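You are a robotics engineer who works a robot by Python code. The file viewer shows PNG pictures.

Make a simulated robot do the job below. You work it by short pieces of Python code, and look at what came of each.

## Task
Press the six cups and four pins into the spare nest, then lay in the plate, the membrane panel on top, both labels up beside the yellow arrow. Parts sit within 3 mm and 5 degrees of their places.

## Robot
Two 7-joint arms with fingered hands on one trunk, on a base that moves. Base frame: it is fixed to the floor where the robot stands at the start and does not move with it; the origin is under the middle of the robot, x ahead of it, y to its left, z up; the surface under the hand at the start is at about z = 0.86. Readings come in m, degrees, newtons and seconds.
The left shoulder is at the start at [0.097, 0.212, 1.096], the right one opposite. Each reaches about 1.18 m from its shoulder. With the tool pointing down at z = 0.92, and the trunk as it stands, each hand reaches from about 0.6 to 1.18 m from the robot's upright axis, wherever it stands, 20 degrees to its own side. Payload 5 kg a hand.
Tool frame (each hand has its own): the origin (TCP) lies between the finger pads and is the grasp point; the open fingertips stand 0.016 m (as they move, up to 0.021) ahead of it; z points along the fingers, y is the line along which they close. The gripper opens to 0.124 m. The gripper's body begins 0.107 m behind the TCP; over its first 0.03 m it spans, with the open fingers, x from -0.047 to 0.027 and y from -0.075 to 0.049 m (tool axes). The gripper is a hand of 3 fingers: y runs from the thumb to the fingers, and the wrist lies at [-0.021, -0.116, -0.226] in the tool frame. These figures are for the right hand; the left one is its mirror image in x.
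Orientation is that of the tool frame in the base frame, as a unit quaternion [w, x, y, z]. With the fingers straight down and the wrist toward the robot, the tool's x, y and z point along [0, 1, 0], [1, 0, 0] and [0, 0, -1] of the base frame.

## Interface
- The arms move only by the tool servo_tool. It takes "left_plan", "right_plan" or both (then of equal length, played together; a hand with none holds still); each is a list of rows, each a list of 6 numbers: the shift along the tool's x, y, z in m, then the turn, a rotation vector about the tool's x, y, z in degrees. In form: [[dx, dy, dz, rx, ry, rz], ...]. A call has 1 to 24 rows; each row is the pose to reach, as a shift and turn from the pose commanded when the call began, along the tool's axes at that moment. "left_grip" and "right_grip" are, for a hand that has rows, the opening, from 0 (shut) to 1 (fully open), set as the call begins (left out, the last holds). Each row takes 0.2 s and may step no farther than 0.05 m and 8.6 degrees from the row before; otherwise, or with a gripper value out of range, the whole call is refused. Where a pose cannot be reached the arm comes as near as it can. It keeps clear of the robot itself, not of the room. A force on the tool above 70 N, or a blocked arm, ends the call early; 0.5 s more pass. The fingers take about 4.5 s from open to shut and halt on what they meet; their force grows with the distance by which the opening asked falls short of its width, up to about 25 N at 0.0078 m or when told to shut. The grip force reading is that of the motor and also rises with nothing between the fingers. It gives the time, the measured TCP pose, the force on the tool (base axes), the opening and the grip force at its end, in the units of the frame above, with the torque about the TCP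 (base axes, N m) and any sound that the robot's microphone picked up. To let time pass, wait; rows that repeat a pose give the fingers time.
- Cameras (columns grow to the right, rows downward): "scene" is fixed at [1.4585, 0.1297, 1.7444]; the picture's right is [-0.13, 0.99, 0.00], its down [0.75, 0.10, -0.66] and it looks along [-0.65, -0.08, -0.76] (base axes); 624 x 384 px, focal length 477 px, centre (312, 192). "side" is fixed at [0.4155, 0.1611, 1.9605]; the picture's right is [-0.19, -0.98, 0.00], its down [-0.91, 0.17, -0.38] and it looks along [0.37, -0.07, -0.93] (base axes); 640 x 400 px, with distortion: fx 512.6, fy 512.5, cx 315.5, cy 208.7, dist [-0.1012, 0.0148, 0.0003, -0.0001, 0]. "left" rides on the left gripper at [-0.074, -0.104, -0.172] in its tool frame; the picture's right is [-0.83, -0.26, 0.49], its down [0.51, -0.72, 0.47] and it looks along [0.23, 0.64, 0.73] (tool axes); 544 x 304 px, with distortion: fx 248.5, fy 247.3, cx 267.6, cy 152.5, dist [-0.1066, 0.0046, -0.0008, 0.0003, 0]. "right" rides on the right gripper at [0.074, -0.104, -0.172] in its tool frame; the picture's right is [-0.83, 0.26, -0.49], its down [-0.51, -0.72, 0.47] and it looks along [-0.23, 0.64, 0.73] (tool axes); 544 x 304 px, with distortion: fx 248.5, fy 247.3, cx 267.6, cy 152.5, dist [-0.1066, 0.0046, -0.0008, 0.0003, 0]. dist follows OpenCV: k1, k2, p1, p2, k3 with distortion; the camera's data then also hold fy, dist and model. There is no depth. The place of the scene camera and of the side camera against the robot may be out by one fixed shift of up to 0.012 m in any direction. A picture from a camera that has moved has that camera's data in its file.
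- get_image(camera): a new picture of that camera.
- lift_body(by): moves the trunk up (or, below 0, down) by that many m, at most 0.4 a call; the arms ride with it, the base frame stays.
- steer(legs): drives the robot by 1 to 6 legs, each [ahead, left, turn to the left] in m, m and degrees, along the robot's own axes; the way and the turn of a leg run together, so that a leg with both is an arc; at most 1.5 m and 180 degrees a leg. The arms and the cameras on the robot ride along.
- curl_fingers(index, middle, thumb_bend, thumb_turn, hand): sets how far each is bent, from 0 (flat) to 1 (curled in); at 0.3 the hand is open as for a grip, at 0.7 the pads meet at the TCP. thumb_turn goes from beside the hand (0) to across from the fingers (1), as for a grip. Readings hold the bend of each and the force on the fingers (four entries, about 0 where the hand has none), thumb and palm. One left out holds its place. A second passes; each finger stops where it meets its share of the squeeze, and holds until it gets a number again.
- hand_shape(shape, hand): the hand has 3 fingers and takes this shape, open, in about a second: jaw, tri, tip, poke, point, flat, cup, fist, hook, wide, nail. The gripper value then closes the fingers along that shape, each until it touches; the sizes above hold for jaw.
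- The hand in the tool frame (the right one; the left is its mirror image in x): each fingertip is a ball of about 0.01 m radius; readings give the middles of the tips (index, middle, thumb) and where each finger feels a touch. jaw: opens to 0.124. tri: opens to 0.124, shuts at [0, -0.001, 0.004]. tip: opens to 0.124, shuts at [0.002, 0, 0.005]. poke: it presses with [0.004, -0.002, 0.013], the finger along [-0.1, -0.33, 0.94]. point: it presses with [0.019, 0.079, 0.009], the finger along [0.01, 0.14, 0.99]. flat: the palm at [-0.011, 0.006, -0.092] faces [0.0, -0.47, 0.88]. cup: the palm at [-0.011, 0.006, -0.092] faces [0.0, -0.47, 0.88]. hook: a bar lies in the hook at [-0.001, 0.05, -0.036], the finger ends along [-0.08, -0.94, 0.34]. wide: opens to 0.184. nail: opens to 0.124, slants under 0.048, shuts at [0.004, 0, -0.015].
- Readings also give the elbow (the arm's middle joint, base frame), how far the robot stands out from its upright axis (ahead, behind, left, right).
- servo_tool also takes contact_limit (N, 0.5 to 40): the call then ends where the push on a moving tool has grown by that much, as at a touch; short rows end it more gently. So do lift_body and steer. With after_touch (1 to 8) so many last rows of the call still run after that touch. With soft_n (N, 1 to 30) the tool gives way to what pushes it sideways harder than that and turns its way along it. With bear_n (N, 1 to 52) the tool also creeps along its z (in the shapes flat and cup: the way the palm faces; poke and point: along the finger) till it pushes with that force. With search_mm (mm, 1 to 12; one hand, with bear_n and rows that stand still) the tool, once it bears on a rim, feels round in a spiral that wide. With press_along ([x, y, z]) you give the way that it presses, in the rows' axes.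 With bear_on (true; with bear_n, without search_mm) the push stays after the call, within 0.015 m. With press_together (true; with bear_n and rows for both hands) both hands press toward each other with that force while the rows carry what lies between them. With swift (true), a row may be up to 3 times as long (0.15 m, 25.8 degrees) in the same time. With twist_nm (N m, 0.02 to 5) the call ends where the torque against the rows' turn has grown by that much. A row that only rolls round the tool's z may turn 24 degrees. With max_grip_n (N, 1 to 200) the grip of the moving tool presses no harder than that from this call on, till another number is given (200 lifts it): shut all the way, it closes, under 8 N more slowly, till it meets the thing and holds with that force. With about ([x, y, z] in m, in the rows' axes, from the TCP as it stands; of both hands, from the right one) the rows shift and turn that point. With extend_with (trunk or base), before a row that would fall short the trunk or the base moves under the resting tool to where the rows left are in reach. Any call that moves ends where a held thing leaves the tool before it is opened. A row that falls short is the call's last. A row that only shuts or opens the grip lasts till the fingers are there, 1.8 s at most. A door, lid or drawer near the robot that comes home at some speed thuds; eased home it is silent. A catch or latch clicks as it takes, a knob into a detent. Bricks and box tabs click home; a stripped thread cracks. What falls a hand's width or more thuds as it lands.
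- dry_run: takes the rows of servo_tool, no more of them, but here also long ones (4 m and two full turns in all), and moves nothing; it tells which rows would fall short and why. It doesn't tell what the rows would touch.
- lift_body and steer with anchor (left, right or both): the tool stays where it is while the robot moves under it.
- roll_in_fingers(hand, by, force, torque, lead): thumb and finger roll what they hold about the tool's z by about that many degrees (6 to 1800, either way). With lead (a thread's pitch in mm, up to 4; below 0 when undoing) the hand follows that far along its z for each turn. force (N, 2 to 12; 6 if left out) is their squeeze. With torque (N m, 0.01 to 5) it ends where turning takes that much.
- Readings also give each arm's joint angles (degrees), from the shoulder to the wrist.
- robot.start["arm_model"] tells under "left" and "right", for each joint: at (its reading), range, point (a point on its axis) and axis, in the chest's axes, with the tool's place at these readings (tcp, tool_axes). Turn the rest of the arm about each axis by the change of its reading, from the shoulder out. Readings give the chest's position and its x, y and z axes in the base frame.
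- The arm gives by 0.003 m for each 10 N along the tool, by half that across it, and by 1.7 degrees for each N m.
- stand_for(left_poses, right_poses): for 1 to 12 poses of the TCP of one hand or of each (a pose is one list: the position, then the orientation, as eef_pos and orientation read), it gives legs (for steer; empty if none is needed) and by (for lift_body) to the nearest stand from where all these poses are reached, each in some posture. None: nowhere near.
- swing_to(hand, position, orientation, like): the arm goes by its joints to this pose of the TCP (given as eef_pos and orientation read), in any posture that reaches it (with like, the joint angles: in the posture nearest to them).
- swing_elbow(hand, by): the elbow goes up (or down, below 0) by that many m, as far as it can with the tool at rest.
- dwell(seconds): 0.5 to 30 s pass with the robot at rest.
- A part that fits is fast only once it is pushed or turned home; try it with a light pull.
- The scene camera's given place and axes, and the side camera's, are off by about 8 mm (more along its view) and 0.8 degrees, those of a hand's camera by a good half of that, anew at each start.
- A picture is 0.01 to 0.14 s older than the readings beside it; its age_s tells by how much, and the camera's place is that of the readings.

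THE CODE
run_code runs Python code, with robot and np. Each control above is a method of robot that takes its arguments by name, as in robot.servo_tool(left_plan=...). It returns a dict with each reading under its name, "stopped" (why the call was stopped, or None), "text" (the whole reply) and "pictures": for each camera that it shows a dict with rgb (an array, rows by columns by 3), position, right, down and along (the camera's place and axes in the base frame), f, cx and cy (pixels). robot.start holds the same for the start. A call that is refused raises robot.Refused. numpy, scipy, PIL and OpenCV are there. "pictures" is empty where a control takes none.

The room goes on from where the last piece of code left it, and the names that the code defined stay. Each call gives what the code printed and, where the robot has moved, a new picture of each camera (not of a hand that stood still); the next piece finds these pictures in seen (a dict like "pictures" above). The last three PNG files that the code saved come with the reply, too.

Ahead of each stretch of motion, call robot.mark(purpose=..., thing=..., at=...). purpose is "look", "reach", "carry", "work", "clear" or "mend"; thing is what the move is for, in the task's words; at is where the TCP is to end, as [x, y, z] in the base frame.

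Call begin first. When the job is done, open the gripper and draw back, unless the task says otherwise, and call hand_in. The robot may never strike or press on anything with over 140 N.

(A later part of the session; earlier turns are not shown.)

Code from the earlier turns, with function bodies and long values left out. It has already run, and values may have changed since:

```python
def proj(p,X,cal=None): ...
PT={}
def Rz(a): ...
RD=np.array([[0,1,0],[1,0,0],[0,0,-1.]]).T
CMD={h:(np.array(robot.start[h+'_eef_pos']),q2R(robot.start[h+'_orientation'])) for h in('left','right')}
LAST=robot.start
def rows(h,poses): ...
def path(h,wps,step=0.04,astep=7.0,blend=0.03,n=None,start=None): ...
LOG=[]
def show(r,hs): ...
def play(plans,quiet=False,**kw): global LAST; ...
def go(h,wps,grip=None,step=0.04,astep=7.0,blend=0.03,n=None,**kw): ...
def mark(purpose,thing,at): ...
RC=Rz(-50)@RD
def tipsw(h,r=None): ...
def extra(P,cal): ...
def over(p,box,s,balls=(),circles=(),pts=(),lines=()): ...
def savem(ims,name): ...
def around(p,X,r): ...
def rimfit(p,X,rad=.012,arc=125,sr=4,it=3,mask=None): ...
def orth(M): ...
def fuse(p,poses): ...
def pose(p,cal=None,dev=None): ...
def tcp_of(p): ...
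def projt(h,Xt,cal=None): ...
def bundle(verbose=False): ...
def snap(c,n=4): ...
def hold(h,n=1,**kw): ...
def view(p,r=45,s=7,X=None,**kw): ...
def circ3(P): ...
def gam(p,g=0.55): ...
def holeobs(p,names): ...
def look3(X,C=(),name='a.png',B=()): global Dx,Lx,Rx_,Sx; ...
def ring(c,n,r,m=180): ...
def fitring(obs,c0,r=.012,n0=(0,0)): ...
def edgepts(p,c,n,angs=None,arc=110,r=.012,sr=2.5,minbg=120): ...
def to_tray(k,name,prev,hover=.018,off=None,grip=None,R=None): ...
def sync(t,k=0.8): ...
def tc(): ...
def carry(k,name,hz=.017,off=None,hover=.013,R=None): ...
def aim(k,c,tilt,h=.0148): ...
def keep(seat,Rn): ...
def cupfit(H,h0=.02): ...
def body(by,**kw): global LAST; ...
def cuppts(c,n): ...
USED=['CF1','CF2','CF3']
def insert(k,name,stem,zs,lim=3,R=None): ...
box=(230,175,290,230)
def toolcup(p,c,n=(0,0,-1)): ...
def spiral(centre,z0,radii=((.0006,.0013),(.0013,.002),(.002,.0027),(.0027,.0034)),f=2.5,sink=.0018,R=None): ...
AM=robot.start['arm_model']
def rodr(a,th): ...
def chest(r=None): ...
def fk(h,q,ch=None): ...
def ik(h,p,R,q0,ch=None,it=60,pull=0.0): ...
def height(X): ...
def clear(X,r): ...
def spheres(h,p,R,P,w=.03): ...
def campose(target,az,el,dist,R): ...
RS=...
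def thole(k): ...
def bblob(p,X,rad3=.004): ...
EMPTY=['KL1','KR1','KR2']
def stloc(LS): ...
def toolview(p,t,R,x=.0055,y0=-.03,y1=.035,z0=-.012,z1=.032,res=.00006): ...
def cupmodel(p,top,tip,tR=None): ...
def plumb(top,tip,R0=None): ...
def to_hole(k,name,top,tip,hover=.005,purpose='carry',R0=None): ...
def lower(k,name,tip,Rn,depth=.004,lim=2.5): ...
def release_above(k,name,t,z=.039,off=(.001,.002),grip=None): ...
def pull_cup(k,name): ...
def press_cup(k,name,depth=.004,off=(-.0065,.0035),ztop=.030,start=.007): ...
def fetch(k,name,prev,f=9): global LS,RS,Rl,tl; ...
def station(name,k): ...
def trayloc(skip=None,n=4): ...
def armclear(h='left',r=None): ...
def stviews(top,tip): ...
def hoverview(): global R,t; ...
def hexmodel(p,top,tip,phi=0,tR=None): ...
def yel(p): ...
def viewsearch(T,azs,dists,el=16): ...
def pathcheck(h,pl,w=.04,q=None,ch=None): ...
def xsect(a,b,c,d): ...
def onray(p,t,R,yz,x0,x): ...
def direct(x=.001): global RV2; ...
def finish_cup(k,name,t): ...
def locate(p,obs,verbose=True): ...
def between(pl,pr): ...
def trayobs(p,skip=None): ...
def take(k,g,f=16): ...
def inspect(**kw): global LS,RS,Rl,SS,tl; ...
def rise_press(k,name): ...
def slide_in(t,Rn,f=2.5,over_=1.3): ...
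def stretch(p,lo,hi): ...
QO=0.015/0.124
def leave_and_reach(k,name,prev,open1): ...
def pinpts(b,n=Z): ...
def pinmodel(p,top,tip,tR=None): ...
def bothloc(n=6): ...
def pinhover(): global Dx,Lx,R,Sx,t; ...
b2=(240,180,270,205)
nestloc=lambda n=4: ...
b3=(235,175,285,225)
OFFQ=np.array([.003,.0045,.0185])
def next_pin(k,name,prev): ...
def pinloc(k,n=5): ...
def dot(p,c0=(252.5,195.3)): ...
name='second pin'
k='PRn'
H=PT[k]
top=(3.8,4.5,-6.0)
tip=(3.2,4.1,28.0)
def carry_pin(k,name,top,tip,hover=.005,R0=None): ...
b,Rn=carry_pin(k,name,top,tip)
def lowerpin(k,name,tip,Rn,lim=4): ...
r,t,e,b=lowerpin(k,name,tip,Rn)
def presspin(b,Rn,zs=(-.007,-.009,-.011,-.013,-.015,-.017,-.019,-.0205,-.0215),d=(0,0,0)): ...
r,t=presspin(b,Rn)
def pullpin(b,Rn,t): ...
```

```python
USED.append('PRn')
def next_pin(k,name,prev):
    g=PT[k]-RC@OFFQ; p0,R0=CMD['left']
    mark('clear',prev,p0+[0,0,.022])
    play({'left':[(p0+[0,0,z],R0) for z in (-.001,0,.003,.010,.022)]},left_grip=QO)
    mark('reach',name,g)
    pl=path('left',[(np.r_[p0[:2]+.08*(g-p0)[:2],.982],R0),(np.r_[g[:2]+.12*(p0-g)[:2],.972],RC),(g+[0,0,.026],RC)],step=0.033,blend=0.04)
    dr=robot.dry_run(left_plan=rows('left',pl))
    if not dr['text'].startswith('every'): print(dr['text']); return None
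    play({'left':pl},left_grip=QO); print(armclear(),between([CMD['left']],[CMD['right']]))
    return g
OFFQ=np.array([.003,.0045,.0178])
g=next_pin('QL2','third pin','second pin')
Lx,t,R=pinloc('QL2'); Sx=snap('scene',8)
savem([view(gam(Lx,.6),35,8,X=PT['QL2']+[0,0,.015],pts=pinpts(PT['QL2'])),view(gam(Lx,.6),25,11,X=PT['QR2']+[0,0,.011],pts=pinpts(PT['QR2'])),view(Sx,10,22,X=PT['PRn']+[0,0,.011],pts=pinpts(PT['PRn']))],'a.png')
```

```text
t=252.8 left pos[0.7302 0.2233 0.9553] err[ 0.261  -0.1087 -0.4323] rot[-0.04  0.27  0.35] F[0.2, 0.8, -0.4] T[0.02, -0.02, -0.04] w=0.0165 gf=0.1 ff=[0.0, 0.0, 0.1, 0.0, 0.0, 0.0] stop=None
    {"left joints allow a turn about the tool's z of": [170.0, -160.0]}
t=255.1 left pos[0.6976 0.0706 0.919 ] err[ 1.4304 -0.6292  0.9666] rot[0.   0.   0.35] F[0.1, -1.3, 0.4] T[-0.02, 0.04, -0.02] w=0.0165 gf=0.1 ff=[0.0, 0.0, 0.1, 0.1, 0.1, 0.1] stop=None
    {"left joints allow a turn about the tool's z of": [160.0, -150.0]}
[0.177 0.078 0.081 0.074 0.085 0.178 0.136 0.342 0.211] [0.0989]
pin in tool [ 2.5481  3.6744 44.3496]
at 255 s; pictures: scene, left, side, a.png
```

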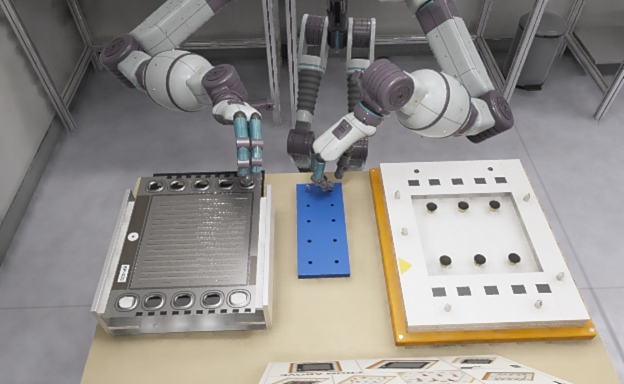

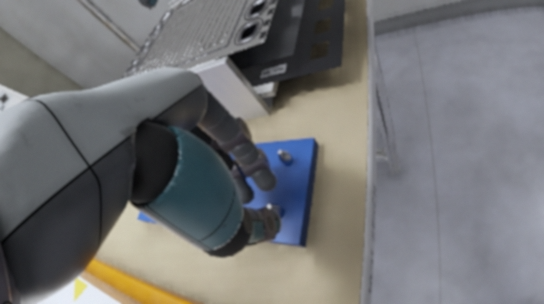

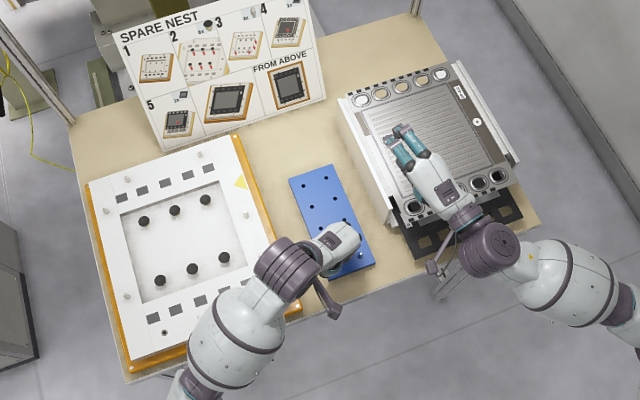

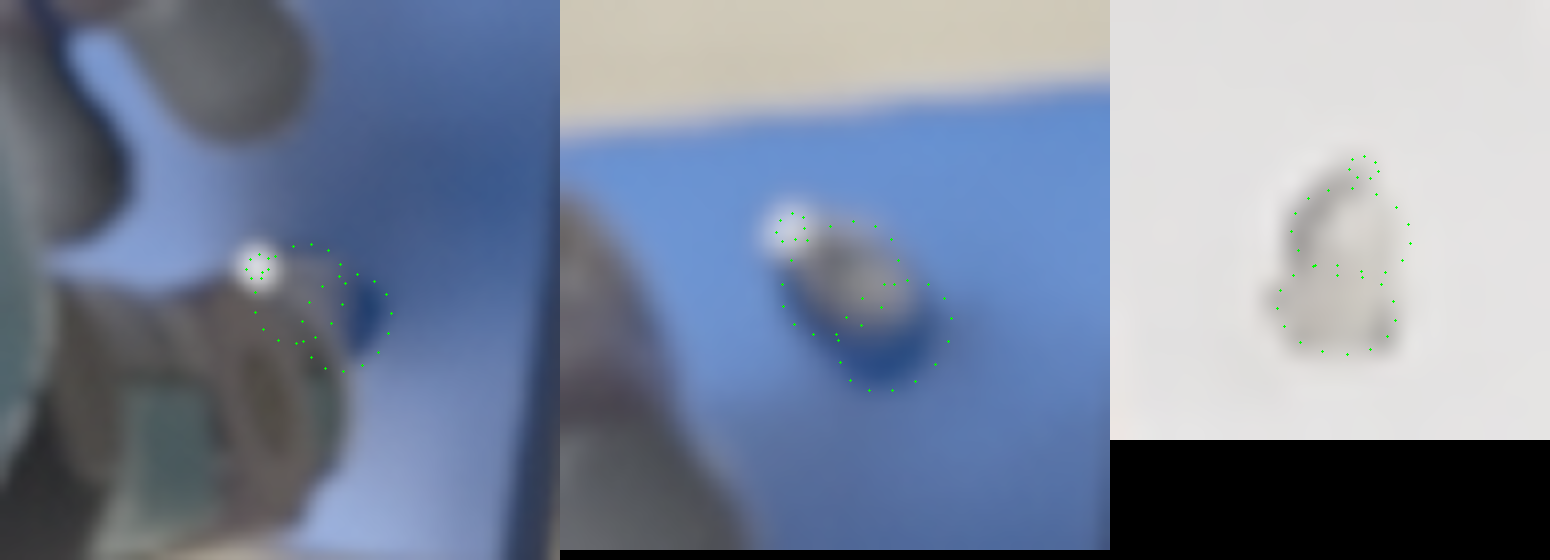

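```python
def pinloc(k,n=5,others=()):
    p=snap('left',n); ob=trayobs(p,None)
    for kk in (k,)+tuple(others):
        X=PT[kk]+[0,0,.022]; c=proj(p,X)[0]; d=dot(p,c)
        if np.linalg.norm(d-c)<3 and p['f32'][int(round(d[1])),int(round(d[0]))].min()>110: ob.append((X,d))
    t,R=locate(p,ob) if ob else tcp_of(p); print('pin in tool',R.T@(PT[k]-t)*1000); return p,t,R
Lx,t,R=pinloc('QL2',others=['QR2'])
sync(t,.9)
play({'left':path('left',[(g+[0,0,.014],RC),(g,RC)],n=5,blend=.008)})
Lx,t,R=pinloc('QL2'); print(dot(Lx,(253.5,196)))
savem([over(gam(Lx,.55),b3,11,pts=pinpts(PT['QL2']))],'a.png')
```

```text
located [0.6969 0.0709 0.9182] minus cmd [ 0.77  -0.342  0.123] res px [0.23 0.28]
pin in tool [ 2.6037  3.8364 43.9165]
t=256.3 left pos[0.6947 0.0707 0.8925] err[-1.4696 -0.5292  0.4666] rot[-0.04  0.11  0.35] F[0.9, 0.2, 0.0] T[-0.02, -0.04, -0.01] w=0.0165 gf=0.1 ff=[0.1, 0.1, 0.0, 0.0, 0.1, 0.1] stop=None
    {"left joints allow a turn about the tool's z of": [170.0, -150.0]}
located [0.6954 0.0712 0.8924] minus cmd [-0.8081 -0.0218  0.3175] res px [0.02]
pin in tool [ 3.614   5.0342 18.1126]
[251.7912 195.2672]
at 256 s; pictures: scene, left, side, a.png
```

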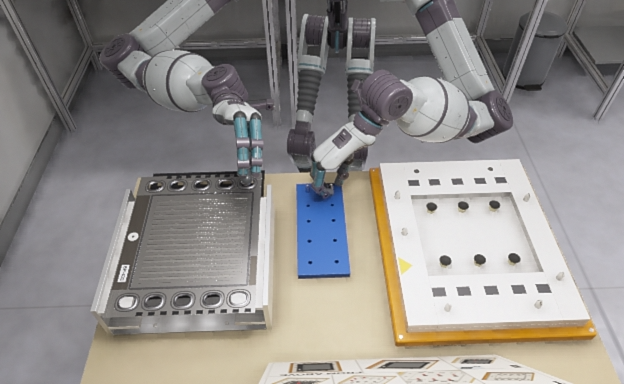

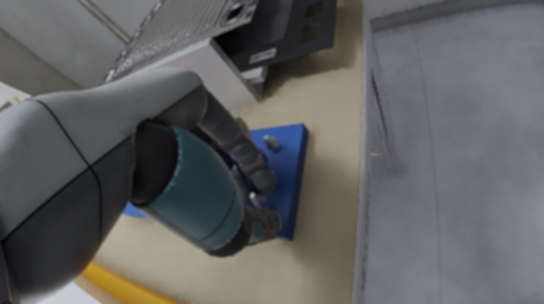

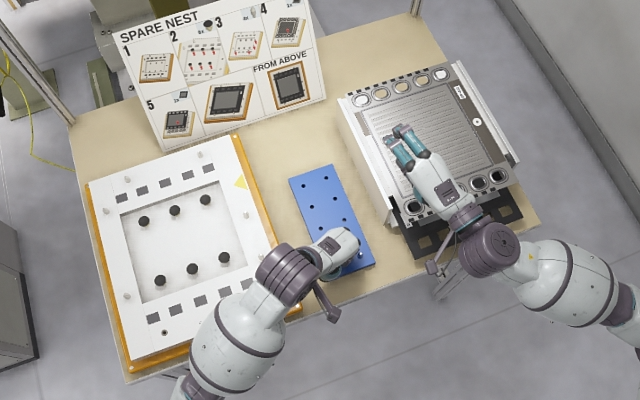

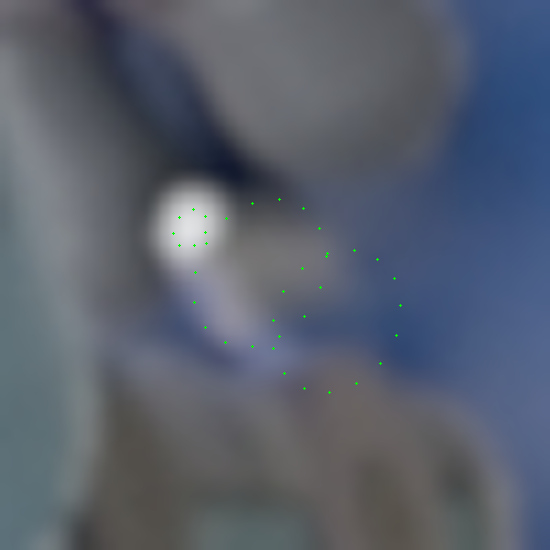

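```python
hold('left',1,left_grip=0.0,max_grip_n=9)
if LAST['left_grasp_force']<5: hold('left',1,left_grip=0.0)
tc(); Lx=snap('left',4); print(dot(Lx))
name='third pin'; k='PNl'; H=PT[k]; print(AM['left']['range'])
for a in (-20,-35,-50,-65):
    R_=Rz(a)@RD; b=H-R_@np.array([.003,.004,.028]); p0=CMD['left'][0]
    pl=path('left',[(np.r_[p0[:2],.965],RC),(b+[0,0,.045],R_),(b+[0,0,-.02],R_)],step=.033,blend=.04)
    print(a,robot.dry_run(left_plan=rows('left',pl))['text'][:150]); pathcheck('left',pl)
savem([over(gam(Lx,.55),b3,11,pts=pinpts(PT['QL2']))],'a.png')
```

```text
t=257.6 left pos[0.6946 0.0702 0.8928] err[-1.5696 -1.0292  0.7666] rot[-0.04  0.11  0.35] F[0.3, -1.0, -0.3] T[0.02, 0.01, -0.01] w=0.0 gf=6.2 ff=[5.6, 2.7, 0.1, 0.0, 5.2, 0.1] stop=None
    {'left_mean force': [0.64, -0.57, 0.26], 'left_touch': [[-0.0022, 0.005, 0.0057], [0.0091, 0.0051, 0.0052], [0.0019, -0.0024, 0.0054]], 'right_mean force': [-0.1, -0.05, -0.15], "left joints allow a turn about the tool's z of": [170.0, -150.0]}
   touch circle [3.4642 3.3076 5.4216] 5.9 tilt [-2.5  0.9] tips [[-0.0074, 0.0077, 0.0059], [0.0161, 0.0089, 0.0057], [0.0004, -0.012, 0.0033]]
[251.7873 197.8868]
[[-66.0, 170.0], [-23.0, 147.0], [-147.0, 147.0], [2.0, 144.0], [-164.0, 164.0], [-115.0, 115.0], [-172.0, 172.0]]
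-20 every row is in reach
left fingertips at the last pose, as now bent (base frame): [[0.617, 0.426, 0.918], [0.626, 0.448, 0.919], [0.601, 0.441, 0.921]
left ik err 0.0001 hand clear -0.023 arm clear 0.067 [ 38.  62.  11. 121.  69. -81.   5.] [0.1432 0.6374 0.9491]
-35 every row is in reach
left fingertips at the last pose, as now bent (base frame): [[0.614, 0.427, 0.918], [0.629, 0.446, 0.919], [0.602, 0.445, 0.921]
left ik err 0.0001 hand clear -0.023 arm clear 0.067 [ 41.  62.  10. 117.  79. -82. -12.] [0.1517 0.6376 0.952 ]
-50 every row is in reach
left fingertips at the last pose, as now bent (base frame): [[0.611, 0.428, 0.918], [0.63, 0.443, 0.919], [0.605, 0.448, 0.921]]
left ik err 0.0001 hand clear -0.023 arm clear 0.067 [ 45.  62.   6. 112.  88. -85. -28.] [0.1685 0.6369 0.9565]
-65 every row is in reach
left fingertips at the last pose, as now bent (base frame): [[0.609, 0.43, 0.918], [0.631, 0.439, 0.919], [0.608, 0.451, 0.921]]
left ik err 0.0001 hand clear -0.023 arm clear 0.067 [ 51.  62.   1. 107.  95. -90. -42.] [0.1919 0.6335 0.9604]
at 258 s; pictures: scene, left, side, a.png
```

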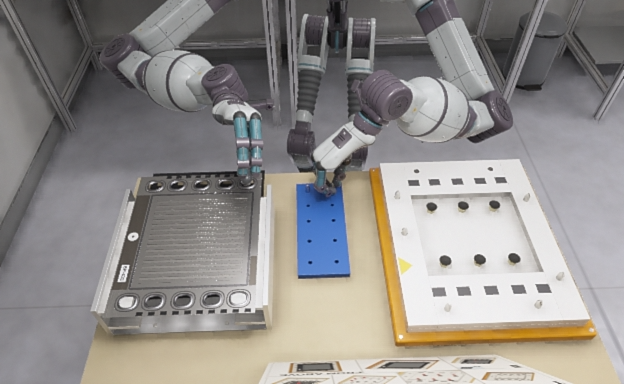

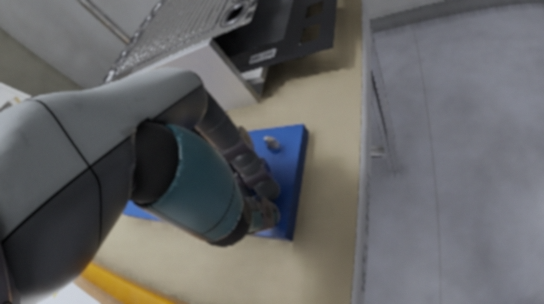

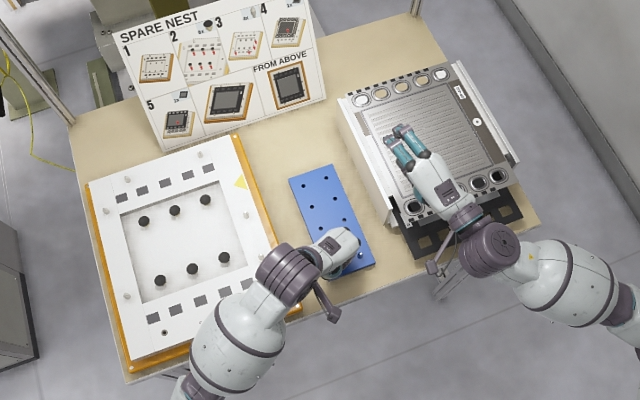

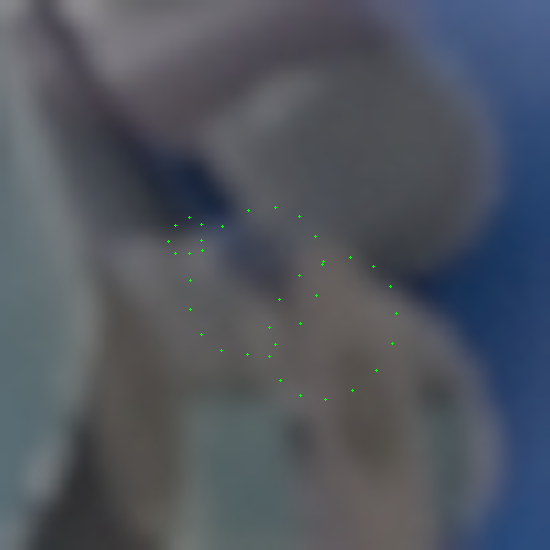

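```python
for l in LOG[-14:]: print(l['time_s'],l['left_fingertips'],l['left_bend'],l['left_grip_width'])
Lx=snap('left',10); ob=[(PT['QR2']+[0,0,.022],dot(Lx,proj(Lx,PT['QR2']+[0,0,.022])[0]))]
t,R=tcp_of(Lx); print(R.T@(PT['QL2']-t)*1000)
Sx=snap('scene',12); Dx=snap('side',12); X=PT['QL2']+[0,0,.015]
savem([over(gam(Lx,.6),b2,16),view(gam(Lx,.6),18,11,X=PT['QR2']+[0,0,.011],pts=pinpts(PT['QR2'])),view(gam(Sx,.7),10,20,X=X,pts=pinpts(PT['QL2'])),view(gam(Dx,.7),10,20,X=X,pts=pinpts(PT['QL2']))],'a.png')
for P_ in ([.7,.07,.95],[.7,.07,1.0],[.73,.07,1.0],[.75,.07,1.0],[.75,.05,.97],[.8,.07,1.03]): print(P_,proj(RS,np.array(P_)))
```

```text
235.5 [[-0.0092, 0.0074, 0.0033], [0.0142, 0.0006, 0.0033], [-0.0009, -0.0029, 0.0018]] [0.71, 0.72, 0.72, 1.0] 0.0
236.5 [[-0.0096, 0.0172, 0.005], [0.0148, 0.0167, 0.0049], [-0.0004, -0.0182, 0.0042]] [0.65, 0.65, 0.66, 1.0] 0.0146
238.9 [[-0.0096, 0.0172, 0.005], [0.0148, 0.0167, 0.0049], [-0.0004, -0.0182, 0.0042]] [0.65, 0.65, 0.66, 1.0] 0.0147
240.3 [[-0.0096, 0.0172, 0.005], [0.0148, 0.0167, 0.0049], [-0.0004, -0.0182, 0.0042]] [0.65, 0.65, 0.66, 1.0] 0.0147
241.7 [[-0.0094, 0.0098, 0.0048], [0.0166, 0.0105, 0.0048], [-0.0002, -0.0097, 0.0026]] [0.7, 0.69, 0.69, 1.0] 0.0034
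242.8 [[-0.0095, 0.0105, 0.0043], [0.0166, 0.0105, 0.0048], [-0.0002, -0.0097, 0.0026]] [0.7, 0.69, 0.71, 1.0] 0.0018
245.3 [[-0.0077, 0.0098, 0.0054], [0.0166, 0.0105, 0.0048], [0.0001, -0.0093, 0.0025]] [0.7, 0.69, 0.71, 1.0] 0.0019
246.9 [[-0.0081, 0.0088, 0.0053], [0.0166, 0.0105, 0.0048], [0.0001, -0.0093, 0.0025]] [0.7, 0.69, 0.71, 1.0] 0.0019
249.0 [[-0.0074, 0.0056, 0.0028], [0.0165, 0.0113, 0.0043], [0.0014, -0.007, 0.0024]] [0.71, 0.69, 0.71, 1.0] 0.0015
250.1 [[-0.0084, 0.0059, 0.0033], [0.0157, 0.0116, 0.0061], [0.0006, -0.007, 0.0033]] [0.71, 0.68, 0.71, 1.0] 0.0004
252.8 [[-0.0095, 0.0178, 0.0044], [0.0155, 0.017, 0.0046], [0.0, -0.0193, 0.0032]] [0.65, 0.65, 0.64, 1.0] 0.0165
255.1 [[-0.0095, 0.0178, 0.0044], [0.0155, 0.017, 0.0046], [0.0, -0.0193, 0.0032]] [0.65, 0.65, 0.64, 1.0] 0.0165
256.3 [[-0.0095, 0.0178, 0.0044], [0.0155, 0.017, 0.0046], [0.0, -0.0193, 0.0032]] [0.65, 0.65, 0.64, 1.0] 0.0165
257.6 [[-0.0074, 0.0077, 0.0059], [0.0161, 0.0089, 0.0057], [0.0004, -0.012, 0.0033]] [0.7, 0.7, 0.69, 1.0] 0.0
[ 4.1807  4.6656 18.2196]
[0.7, 0.07, 0.95] [[-41.0112 164.915 ]]
[0.7, 0.07, 1.0] [[-48.7609  91.5107]]
[0.73, 0.07, 1.0] [[-20.0141 111.8296]]
[0.75, 0.07, 1.0] [[  6.1615 124.3226]]
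[0.75, 0.05, 0.97] [[ -9.0308 183.2271]]
[0.8, 0.07, 1.03] [[ 88.012  118.0685]]
at 258 s; pictures: a.png
```

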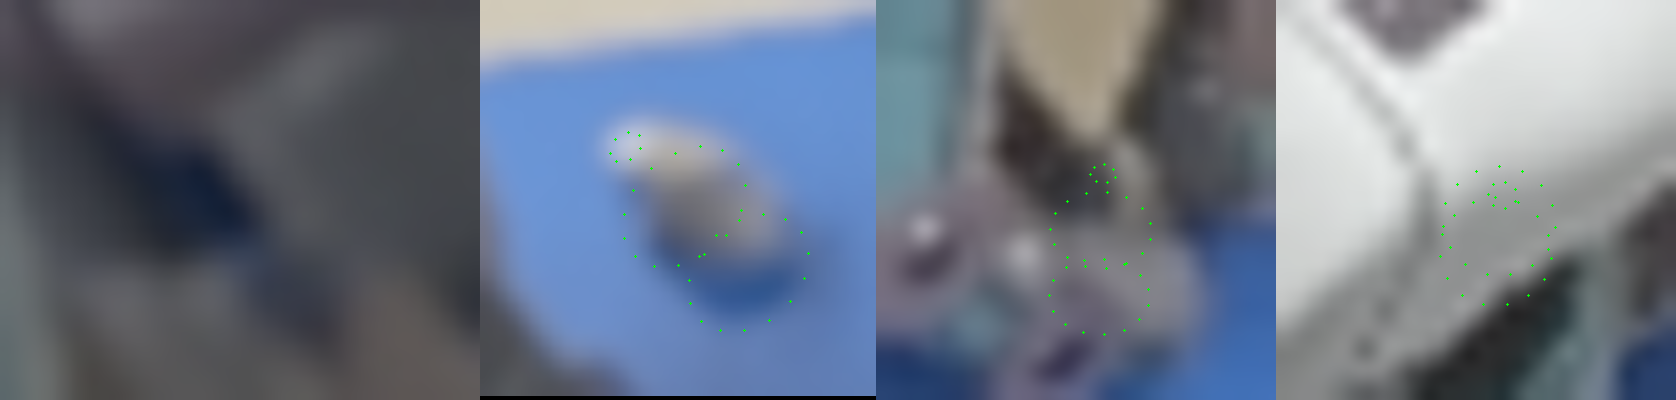

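```python
p0=CMD['left'][0]; d=RC@np.array([0,.0033,0]); mark('mend',name,p0+d)
play({'left':[(p0+d*s,RC) for s in (.3,.7,1)]}); tc()
Lx,t,R=pinloc('QR2'); print(R.T@(PT['QL2']-t)*1000,dot(Lx,(253,197)))
savem([over(gam(Lx,.55),b3,11),over(gam(Lx,.55),b3,11,pts=pinpts(PT['QL2']))],'a.png')
```

```text
t=258.5 left pos[0.6966 0.0692 0.8925] err[-1.6908  0.4987  0.4666] rot[-0.04  0.11  0.35] F[-1.3, 0.1, -0.1] T[0.02, 0.01, -0.02] w=0.0 gf=6.1 ff=[4.9, 2.9, 0.0, 0.1, 6.5, 0.0] stop=None
    {'left_touch': [[-0.002, 0.0057, 0.0051], [0.0089, 0.0049, 0.005], [0.0021, -0.0025, 0.0039]], "left joints allow a turn about the tool's z of": [170.0, -150.0]}
   touch circle [3.292  3.1861 4.7387] 5.9 tilt [0.1 8.3] tips [[-0.0082, 0.0074, 0.0055], [0.0161, 0.0089, 0.0057], [0.0004, -0.012, 0.0033]]
located [0.697  0.0697 0.8922] minus cmd [-1.2411  0.9885  0.2043] res px [0.04]
pin in tool [-24.9552  51.3165  17.9151]
[ 3.3196  2.8101 17.995 ] [251.782  197.2242]
at 259 s; pictures: scene, side, a.png
```

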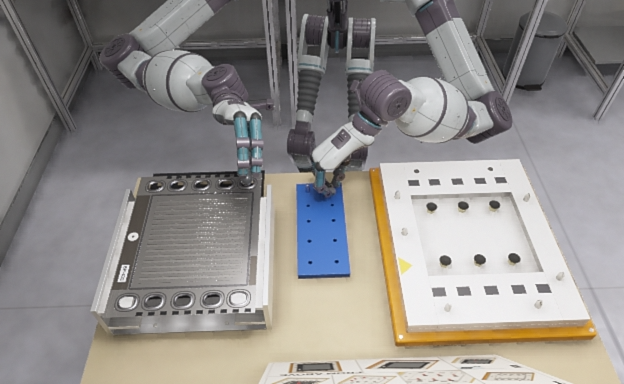

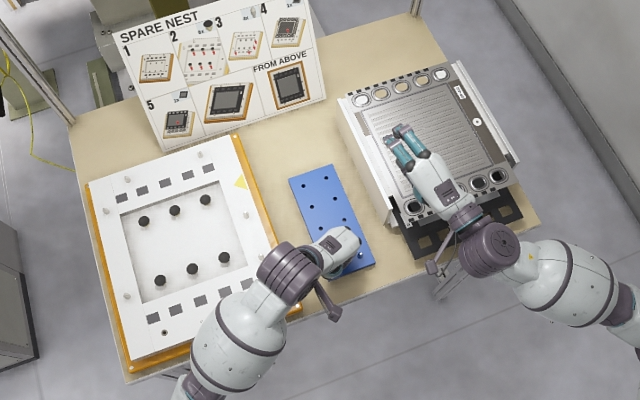

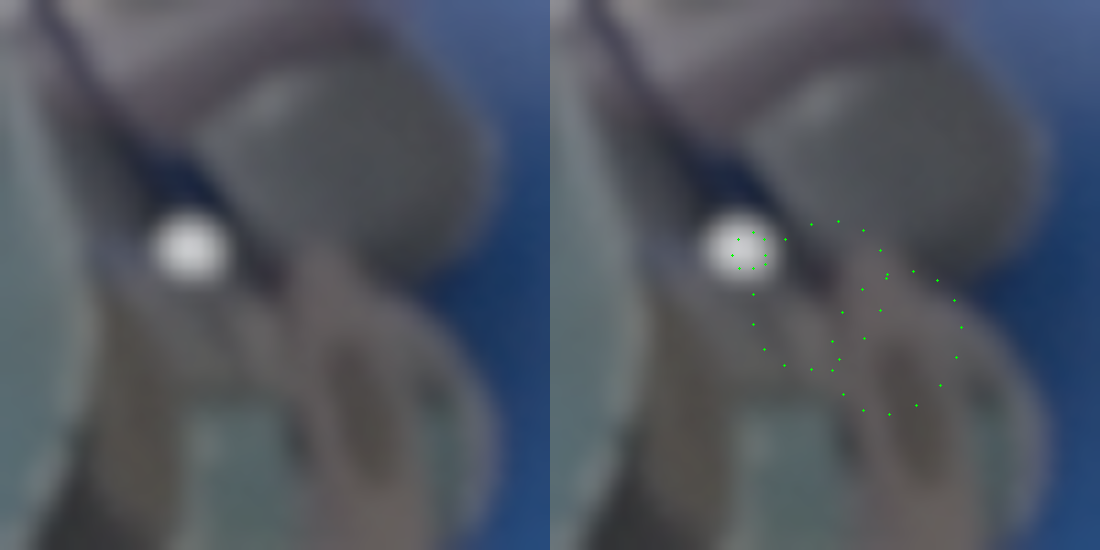

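```python
EMPTY.append('QL2'); top=(3.9,3.2,-6.2); tip=(3.4,2.9,27.8)
def carry_pin(k,name,top,tip,hover=.005,R0=None):
    Rn=plumb(top,tip,R0); b=PT[k]-Rn@(np.array(tip)/1000); p0,Ra=CMD['left']
    up=[(p0+[0,0,z],Ra) for z in (.002,.006,.012,.02)]
    pl=up+path('left',[(np.r_[p0[:2]+.05*(b-p0)[:2],.975],Ra),(np.r_[b[:2]+.12*(p0-b)[:2],.99],Rn),(b+[0,0,hover],Rn)],step=.035,blend=.04,start=up[-1])
    dr=robot.dry_run(left_plan=rows('left',pl[:24])); pathcheck('left',pl)
    if not dr['text'].startswith('every'): print(dr['text']); return None
    mark('carry',name,b); r=play({'left':pl}); tc(); print(r['left_elbow']); return b,Rn
b,Rn=carry_pin(k,name,top,tip)
pinhover()
```

```text
left ik err 0.0001 hand clear -0.031 arm clear 0.063 [ 47.  63.   6. 113.  89. -86. -27.] [0.1737 0.6405 0.9656]
t=262.7 left pos[0.6124 0.4386 0.9478] err[-2.075   0.3787  0.2766] rot[-0.06  0.03  0.13] F[-0.5, -0.2, -0.1] T[-0.01, 0.01, 0.01] w=0.0 gf=8.9 ff=[5.8, 5.1, 0.0, 0.0, 7.6, 0.1] stop=None
    {'left_touch': [[-0.0022, 0.0039, 0.0047], [0.009, 0.0058, 0.0043], [0.0027, -0.0033, 0.0045]], "left joints allow a turn about the tool's z of": [160.0, -110.0]}
   touch circle [3.7648 2.6954 4.4801] 6.1 tilt [-2.1  0.2] tips [[-0.0095, 0.0065, 0.004], [0.0157, 0.0095, 0.0055], [0.0013, -0.0109, 0.0035]]
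[0.1749, 0.636, 0.958]
located [0.6123 0.4375 0.9475] minus cmd [-2.152  -0.7521  0.0176] res px [0.13 0.06 0.24]
stem off hole [-2.1786 -0.806   5.0129]
at 263 s; pictures: scene, left, side, a.png
```

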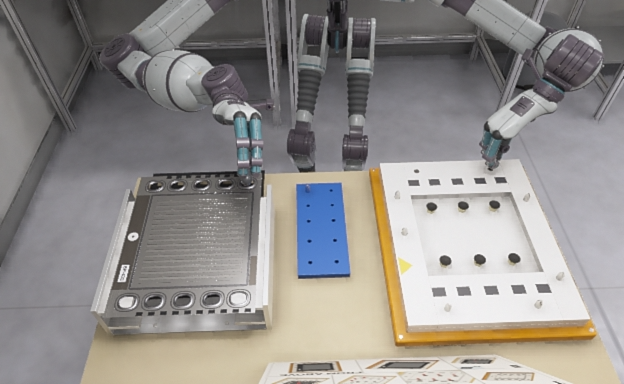

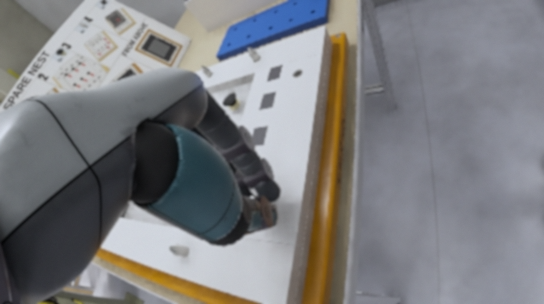

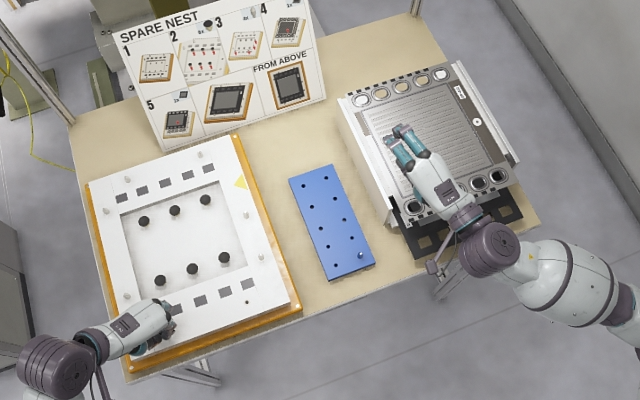

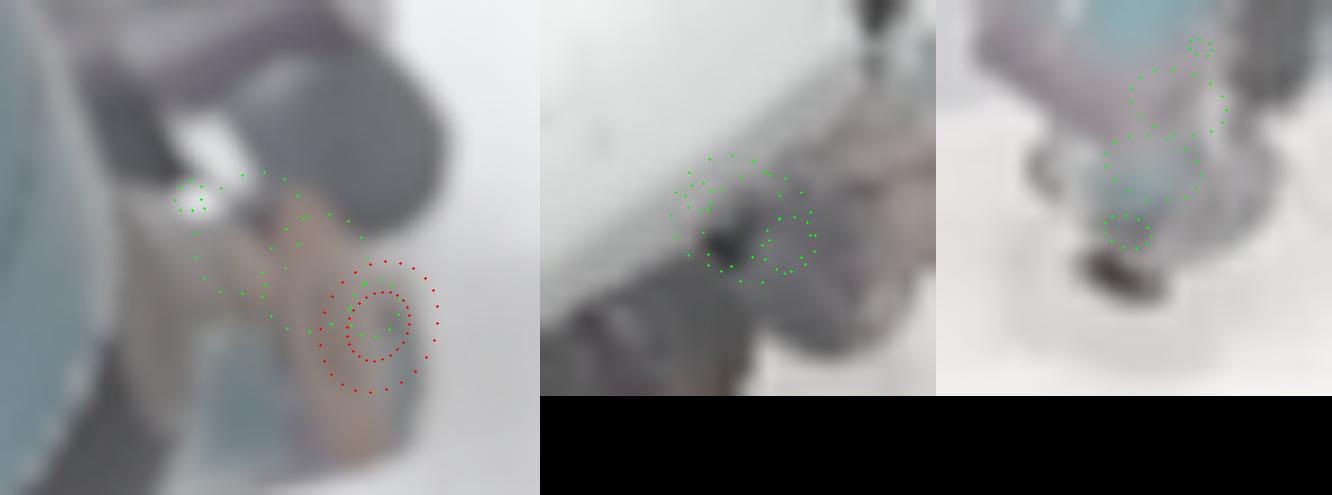

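```python
sync(t+[-.0003,.0002,0],1.0)
play({'left':path('left',[(b+[0,0,.002],Rn)],n=3)})
Lx,t,R=bothloc(5); e=t+R@(np.array(tip)/1000)-H; print(e*1000)
def lowerpin(k,name,tip,Rn,lim=4):
    H=PT[k]; b=H-Rn@(np.array(tip)/1000); mark('work',name,b-[0,0,.012]); z0=CMD['left'][0][2]-b[2]
    r=play({'left':[(b+[0,0,z],Rn) for z in (.0035,.002,.0008,-.0005,-.002,-.0038,-.0055) if z<z0-.0003]},contact_limit=lim); tc()
    p,t,R=nestloc(n=4)
    if r['stopped']: CMD['left']=(np.r_[b[:2],t[2]],Rn)
    e=(t+R@(np.array(tip)/1000)-H); print('stem off hole',e*1000)
    S_=snap('scene',8)
    savem([over(gam(p,.45),box,9,pts=pinmodel(p,top,tip),circles=[(H,.007)]),view(gam(S_),11,18,X=H+[0,0,.012],pts=pinmodel(S_,top,tip,(t,R)))],'a.png')
    return r,t,e,b
if np.linalg.norm(e[:2])<.0012:
    sync(t,.8); r,t,e,b=lowerpin(k,name,tip,Rn)
```

```text
t=263.5 left pos[0.6141 0.4382 0.9456] err[-0.375  -0.0213  1.0766] rot[0.05 0.07 0.35] F[0.0, 0.0, -0.1] T[0.03, 0.02, 0.01] w=0.0 gf=9.0 ff=[5.7, 5.1, 0.0, 0.1, 7.6, 0.0] stop=None
    {'left_touch': [[-0.0012, 0.0038, 0.0047], [0.0102, 0.0068, 0.0048], [0.0034, -0.0033, 0.0046]], "left joints allow a turn about the tool's z of": [160.0, -110.0]}
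located [0.6147 0.438  0.9455] minus cmd [ 0.2391 -0.2521  0.9918] res px [0.15 0.07 0.07]
[ 0.2524 -0.2002  2.9943]
t=265.1 left pos[0.6142 0.4379 0.9422] err[-0.275  -0.3213  5.1766] rot[0.05 0.07 0.35] F[0.4, 1.1, 0.3] T[0.0, 0.03, 0.02] w=0.0 gf=8.6 ff=[5.7, 5.5, 0.0, 0.1, 7.8, 0.0] stop=stopped in row 6 (left hand): the force on the tool changed by as much as was asked; the commanded pose now lies on the row's line, as far along as the tool got
    {'left_touch': [[-0.0022, 0.0033, 0.0045], [0.0092, 0.0055, 0.0047], [0.0032, -0.0028, 0.003]], "left joints allow a turn about the tool's z of": [160.0, -110.0], 'stopped in row 6 (left hand)': "the force on the tool changed by as much as was asked; the commanded pose now lies on the row's line, as far along as the tool got"}
   touch circle [3.7727 3.0158 4.284 ] 6.0 tilt [-1.4 12.5] tips [[-0.0095, 0.0065, 0.004], [0.0157, 0.0095, 0.0055], [0.0013, -0.0109, 0.0035]]
located [0.6142 0.4377 0.9412] minus cmd [-0.0035 -0.1653 -1.0075] res px [0.12 0.1  0.05]
stem off hole [-0.2914 -0.4343 -1.3331]
at 265 s; pictures: scene, left, side, a.png
```

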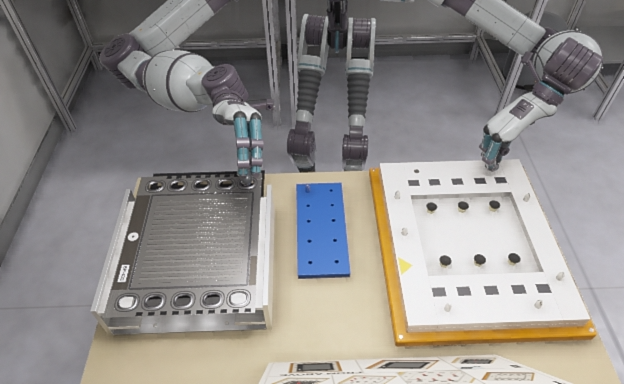

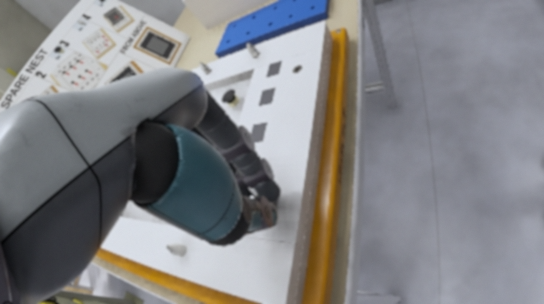

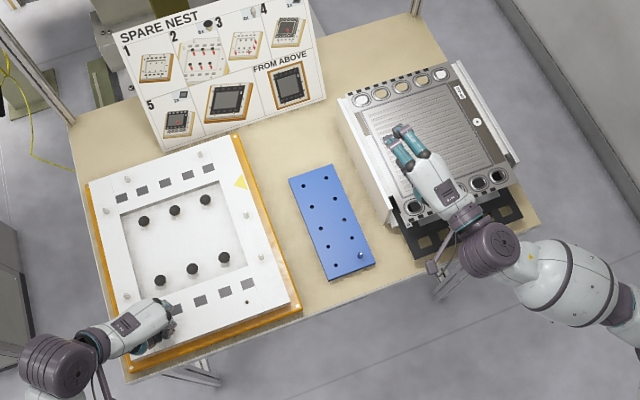

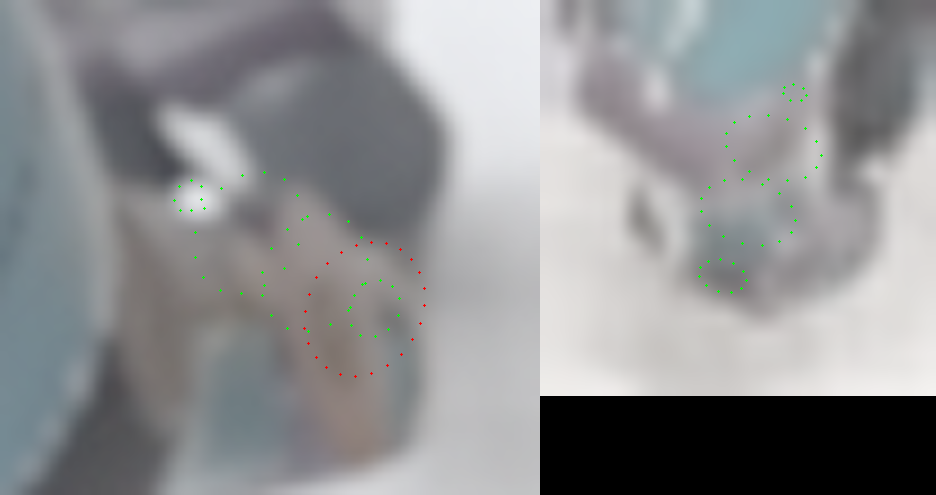

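```python
CMD['left']=(t,Rn); z0=t[2]
ok=spiral(b,z0,radii=((.0006,.0012),),R=Rn,sink=.0018); print(ok)
p,t,R=nestloc(n=4); print((t+R@(np.array(tip)/1000)-H)*1000)
savem([over(gam(p,.45),box,9,pts=pinmodel(p,top,tip),circles=[(H,.007)])],'a.png')
```

```text
t=266.9 left pos[0.6152 0.4402 0.9399] err[-0.475   1.9789 -1.2925] rot[0.05 0.07 0.35] F[-0.9, 0.3, 2.9] T[0.0, 0.0, 0.02] w=0.0 gf=9.0 ff=[5.6, 5.3, 0.1, 0.0, 8.5, 0.1] stop=None
    {'left_touch': [[-0.002, 0.0025, 0.0046], [0.0089, 0.0057, 0.0051], [0.0024, -0.0034, 0.0045]], "left joints allow a turn about the tool's z of": [160.0, -110.0]}
   touch circle [3.9652 2.3538 4.794 ] 6.0 tilt [1.9 2.4] tips [[-0.0094, 0.0049, 0.0043], [0.0157, 0.0095, 0.0055], [0.0013, -0.0109, 0.0035]]
located [0.6149 0.4386 0.9398] minus cmd [-0.2627 -1.5875 -0.135 ] res px [0.04 0.07]
   sunk 1.4275330405429942
False
located [0.6154 0.4383 0.9396] minus cmd [-0.3148  0.0567 -0.1358] res px [0.1  0.04 0.17]
[ 0.8746  0.0909 -2.896 ]
at 267 s; pictures: scene, side, a.png
```

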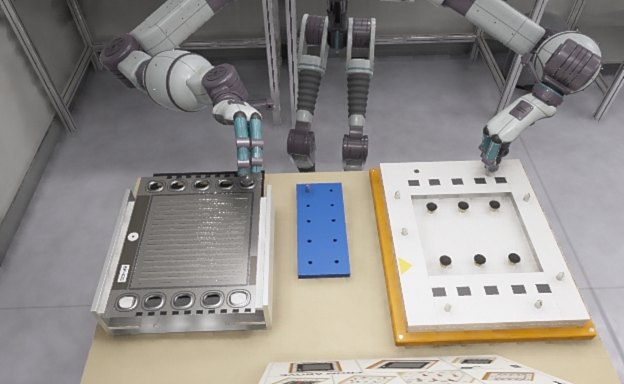

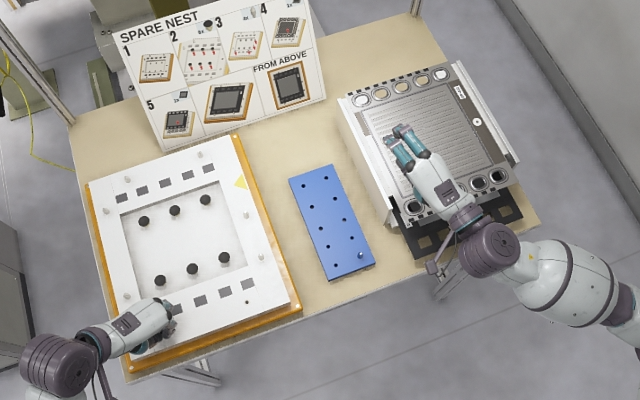

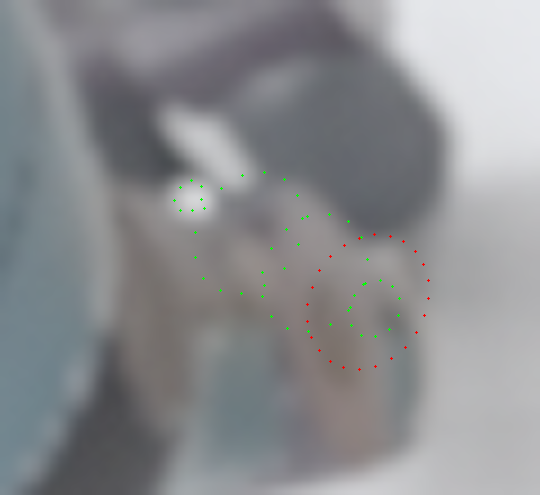

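```python
sync(t,1.); d=np.array([.0004,.0001,0])
r=play({'left':[(b+d+[0,0,z],Rn) for z in (-.004,-.0055,-.007,-.0085)]},contact_limit=6); tc()
p,t,R=nestloc(n=4); print((t+R@(np.array(tip)/1000)-H)*1000)
savem([over(gam(p,.45),box,9,pts=pinmodel(p,top,tip),circles=[(H,.007)])],'a.png')
```

```text
t=268.0 left pos[0.6155 0.4382 0.9359] err[ 0.625  -0.1213  1.8766] rot[ 0.09 -0.04  0.35] F[-0.5, 1.6, 4.2] T[-0.03, -0.01, -0.01] w=0.0 gf=8.9 ff=[5.8, 5.5, 0.0, 0.0, 8.6, 0.1] stop=None
    {'left_touch': [[-0.0023, 0.0035, 0.005], [0.0089, 0.0062, 0.0049], [0.003, -0.0024, 0.0043]], "left joints allow a turn about the tool's z of": [160.0, -110.0]}
   touch circle [3.6298 3.4767 4.815 ] 5.9 tilt [-1.8  5.2] tips [[-0.0094, 0.0049, 0.0043], [0.0157, 0.0095, 0.0055], [0.0013, -0.0109, 0.0035]]
located [0.6156 0.4379 0.9357] minus cmd [ 0.737  -0.442   1.7099] res px [0.08 0.05 0.09]
[ 1.1807 -0.3106 -6.7823]
at 268 s; pictures: scene, left, side, a.png
```

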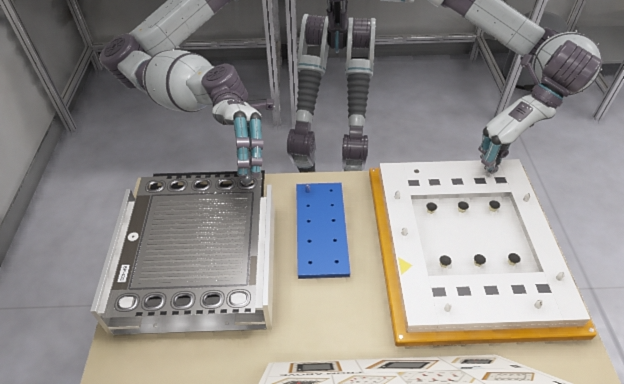

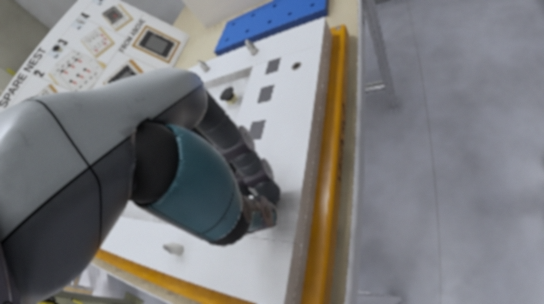

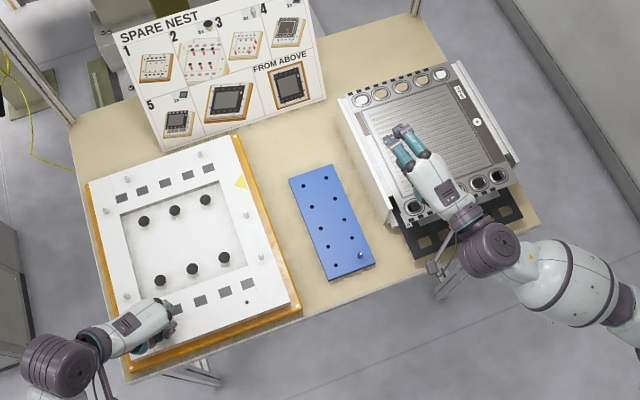

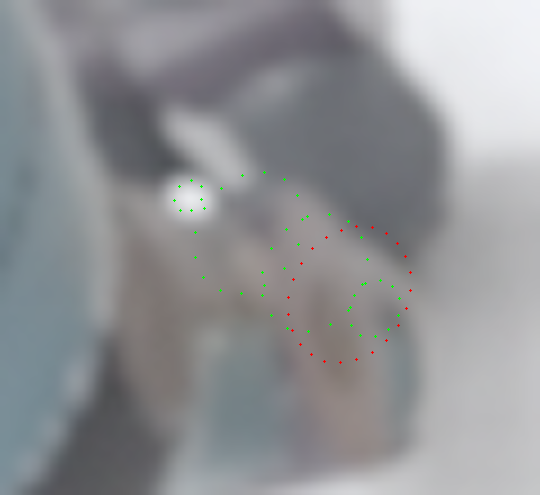

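```python
r,t=presspin(b,Rn,zs=(-.010,-.012,-.014,-.016,-.018,-.020,-.0215),d=(0,.0003,0))
if 'snap' in str(r.get('heard')): r=pullpin(b+[0,.0003,0],Rn,t)
```

```text
t=269.7 left pos[0.614  0.4409 0.9297] err[-0.475   2.3787  8.6766] rot[ 0.14 -0.51  0.5 ] F[-2.6, 7.5, 19.5] T[0.02, -0.04, 0.09] w=0.0 gf=18.3 ff=[0.0, 11.9, 0.0, 0.0, 0.1, 0.0] stop=None
    {'left_touch': [None, [0.0091, 0.0077, 0.0007], None], "left joints allow a turn about the tool's z of": [160.0, -110.0]}
located [0.6149 0.4396 0.928 ] minus cmd [0.3795 1.1237 7.0181] res px [0.05 0.18]
[-4.5593  1.385  13.2385]
at 270 s; pictures: scene, left, side, a.png
```

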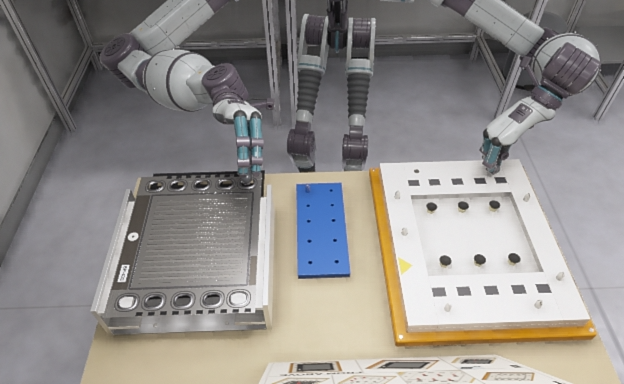

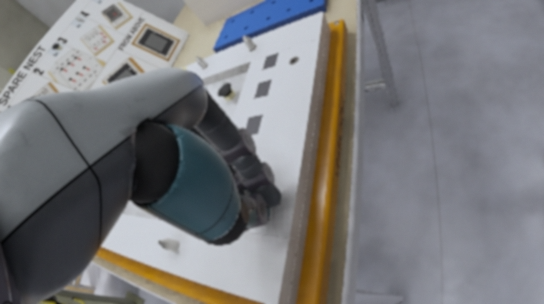

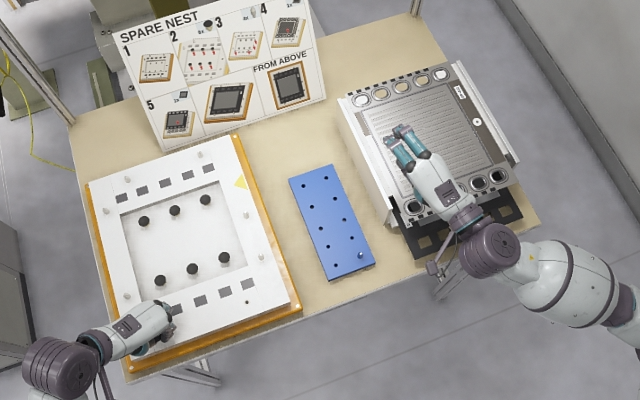

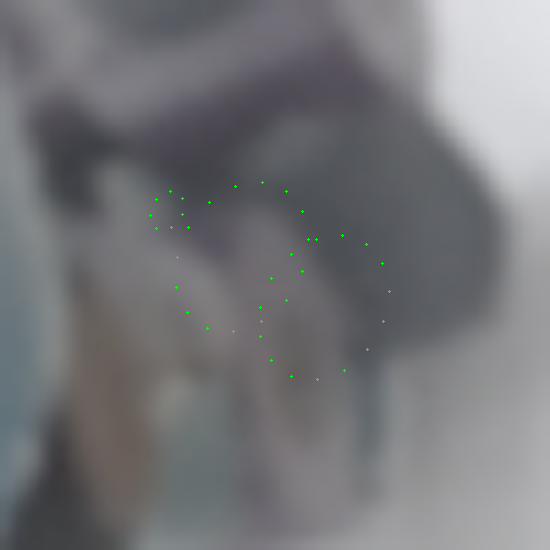

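```python
print(LAST['left_fingertips'],LAST['left_bend'])
mark('mend',name,b+[0,0,-.008])
play({'left':[(np.r_[b[:2],z],Rn) for z in (.9235,.927,.9295)]}); print(LAST['left_fingertips'],LAST.get('left_touch'))
play({'left':[(np.r_[b[:2],z],Rn) for z in (.930,.931,.933,.9345)]},left_grip=QO)
Lx,t,R=bothloc(8); Sx=snap('scene',10); Dx=snap('side',10); X=H+[0,0,.012]; print(R.T@(H-t)*1000)
savem([over(gam(Lx,.7),b3,10),over(gam(Lx,.7),b3,10,pts=pinpts(H)),view(gam(Sx,.8),10,20,X=X,pts=pinpts(H))],'a.png')
```

```text
[[-0.0092, 0.0003, 0.0019], [0.0157, 0.0054, 0.0032], [0.0037, -0.0055, 0.0015]] [0.72, 0.71, 0.71, 1.0]
t=270.5 left pos[0.6144 0.4417 0.9304] err[-0.075   3.4787  0.9   ] rot[ 0.02 -0.18  0.35] F[-2.6, 6.3, 3.5] T[0.01, -0.04, 0.04] w=0.0 gf=17.8 ff=[0.0, 9.9, 0.0, 0.0, 0.1, 0.0] stop=None
    {'left_touch': [None, [0.0091, 0.0075, 0.0012], None], "left joints allow a turn about the tool's z of": [160.0, -110.0]}
[[-0.0092, 0.0003, 0.0019], [0.0164, 0.0058, 0.0033], [0.0037, -0.0055, 0.0015]] [None, [0.0091, 0.0075, 0.0012], None]
t=273.5 left pos[0.616  0.4384 0.9353] err[1.525  0.1787 0.8   ] rot[-0.13 -0.12  0.35] F[-0.9, -0.1, -0.1] T[0.03, 0.0, 0.02] w=0.0136 gf=0.0 ff=[0.0, 0.0, 0.1, 0.1, 0.0, 0.1] stop=None
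    {"left joints allow a turn about the tool's z of": [160.0, -110.0]}
located [0.615  0.4384 0.9343] minus cmd [ 0.5425  0.1577 -0.193 ] res px [0.13 0.15]
[ 2.9775  2.7651 19.5764]
at 273 s; pictures: scene, left, side, a.png
```

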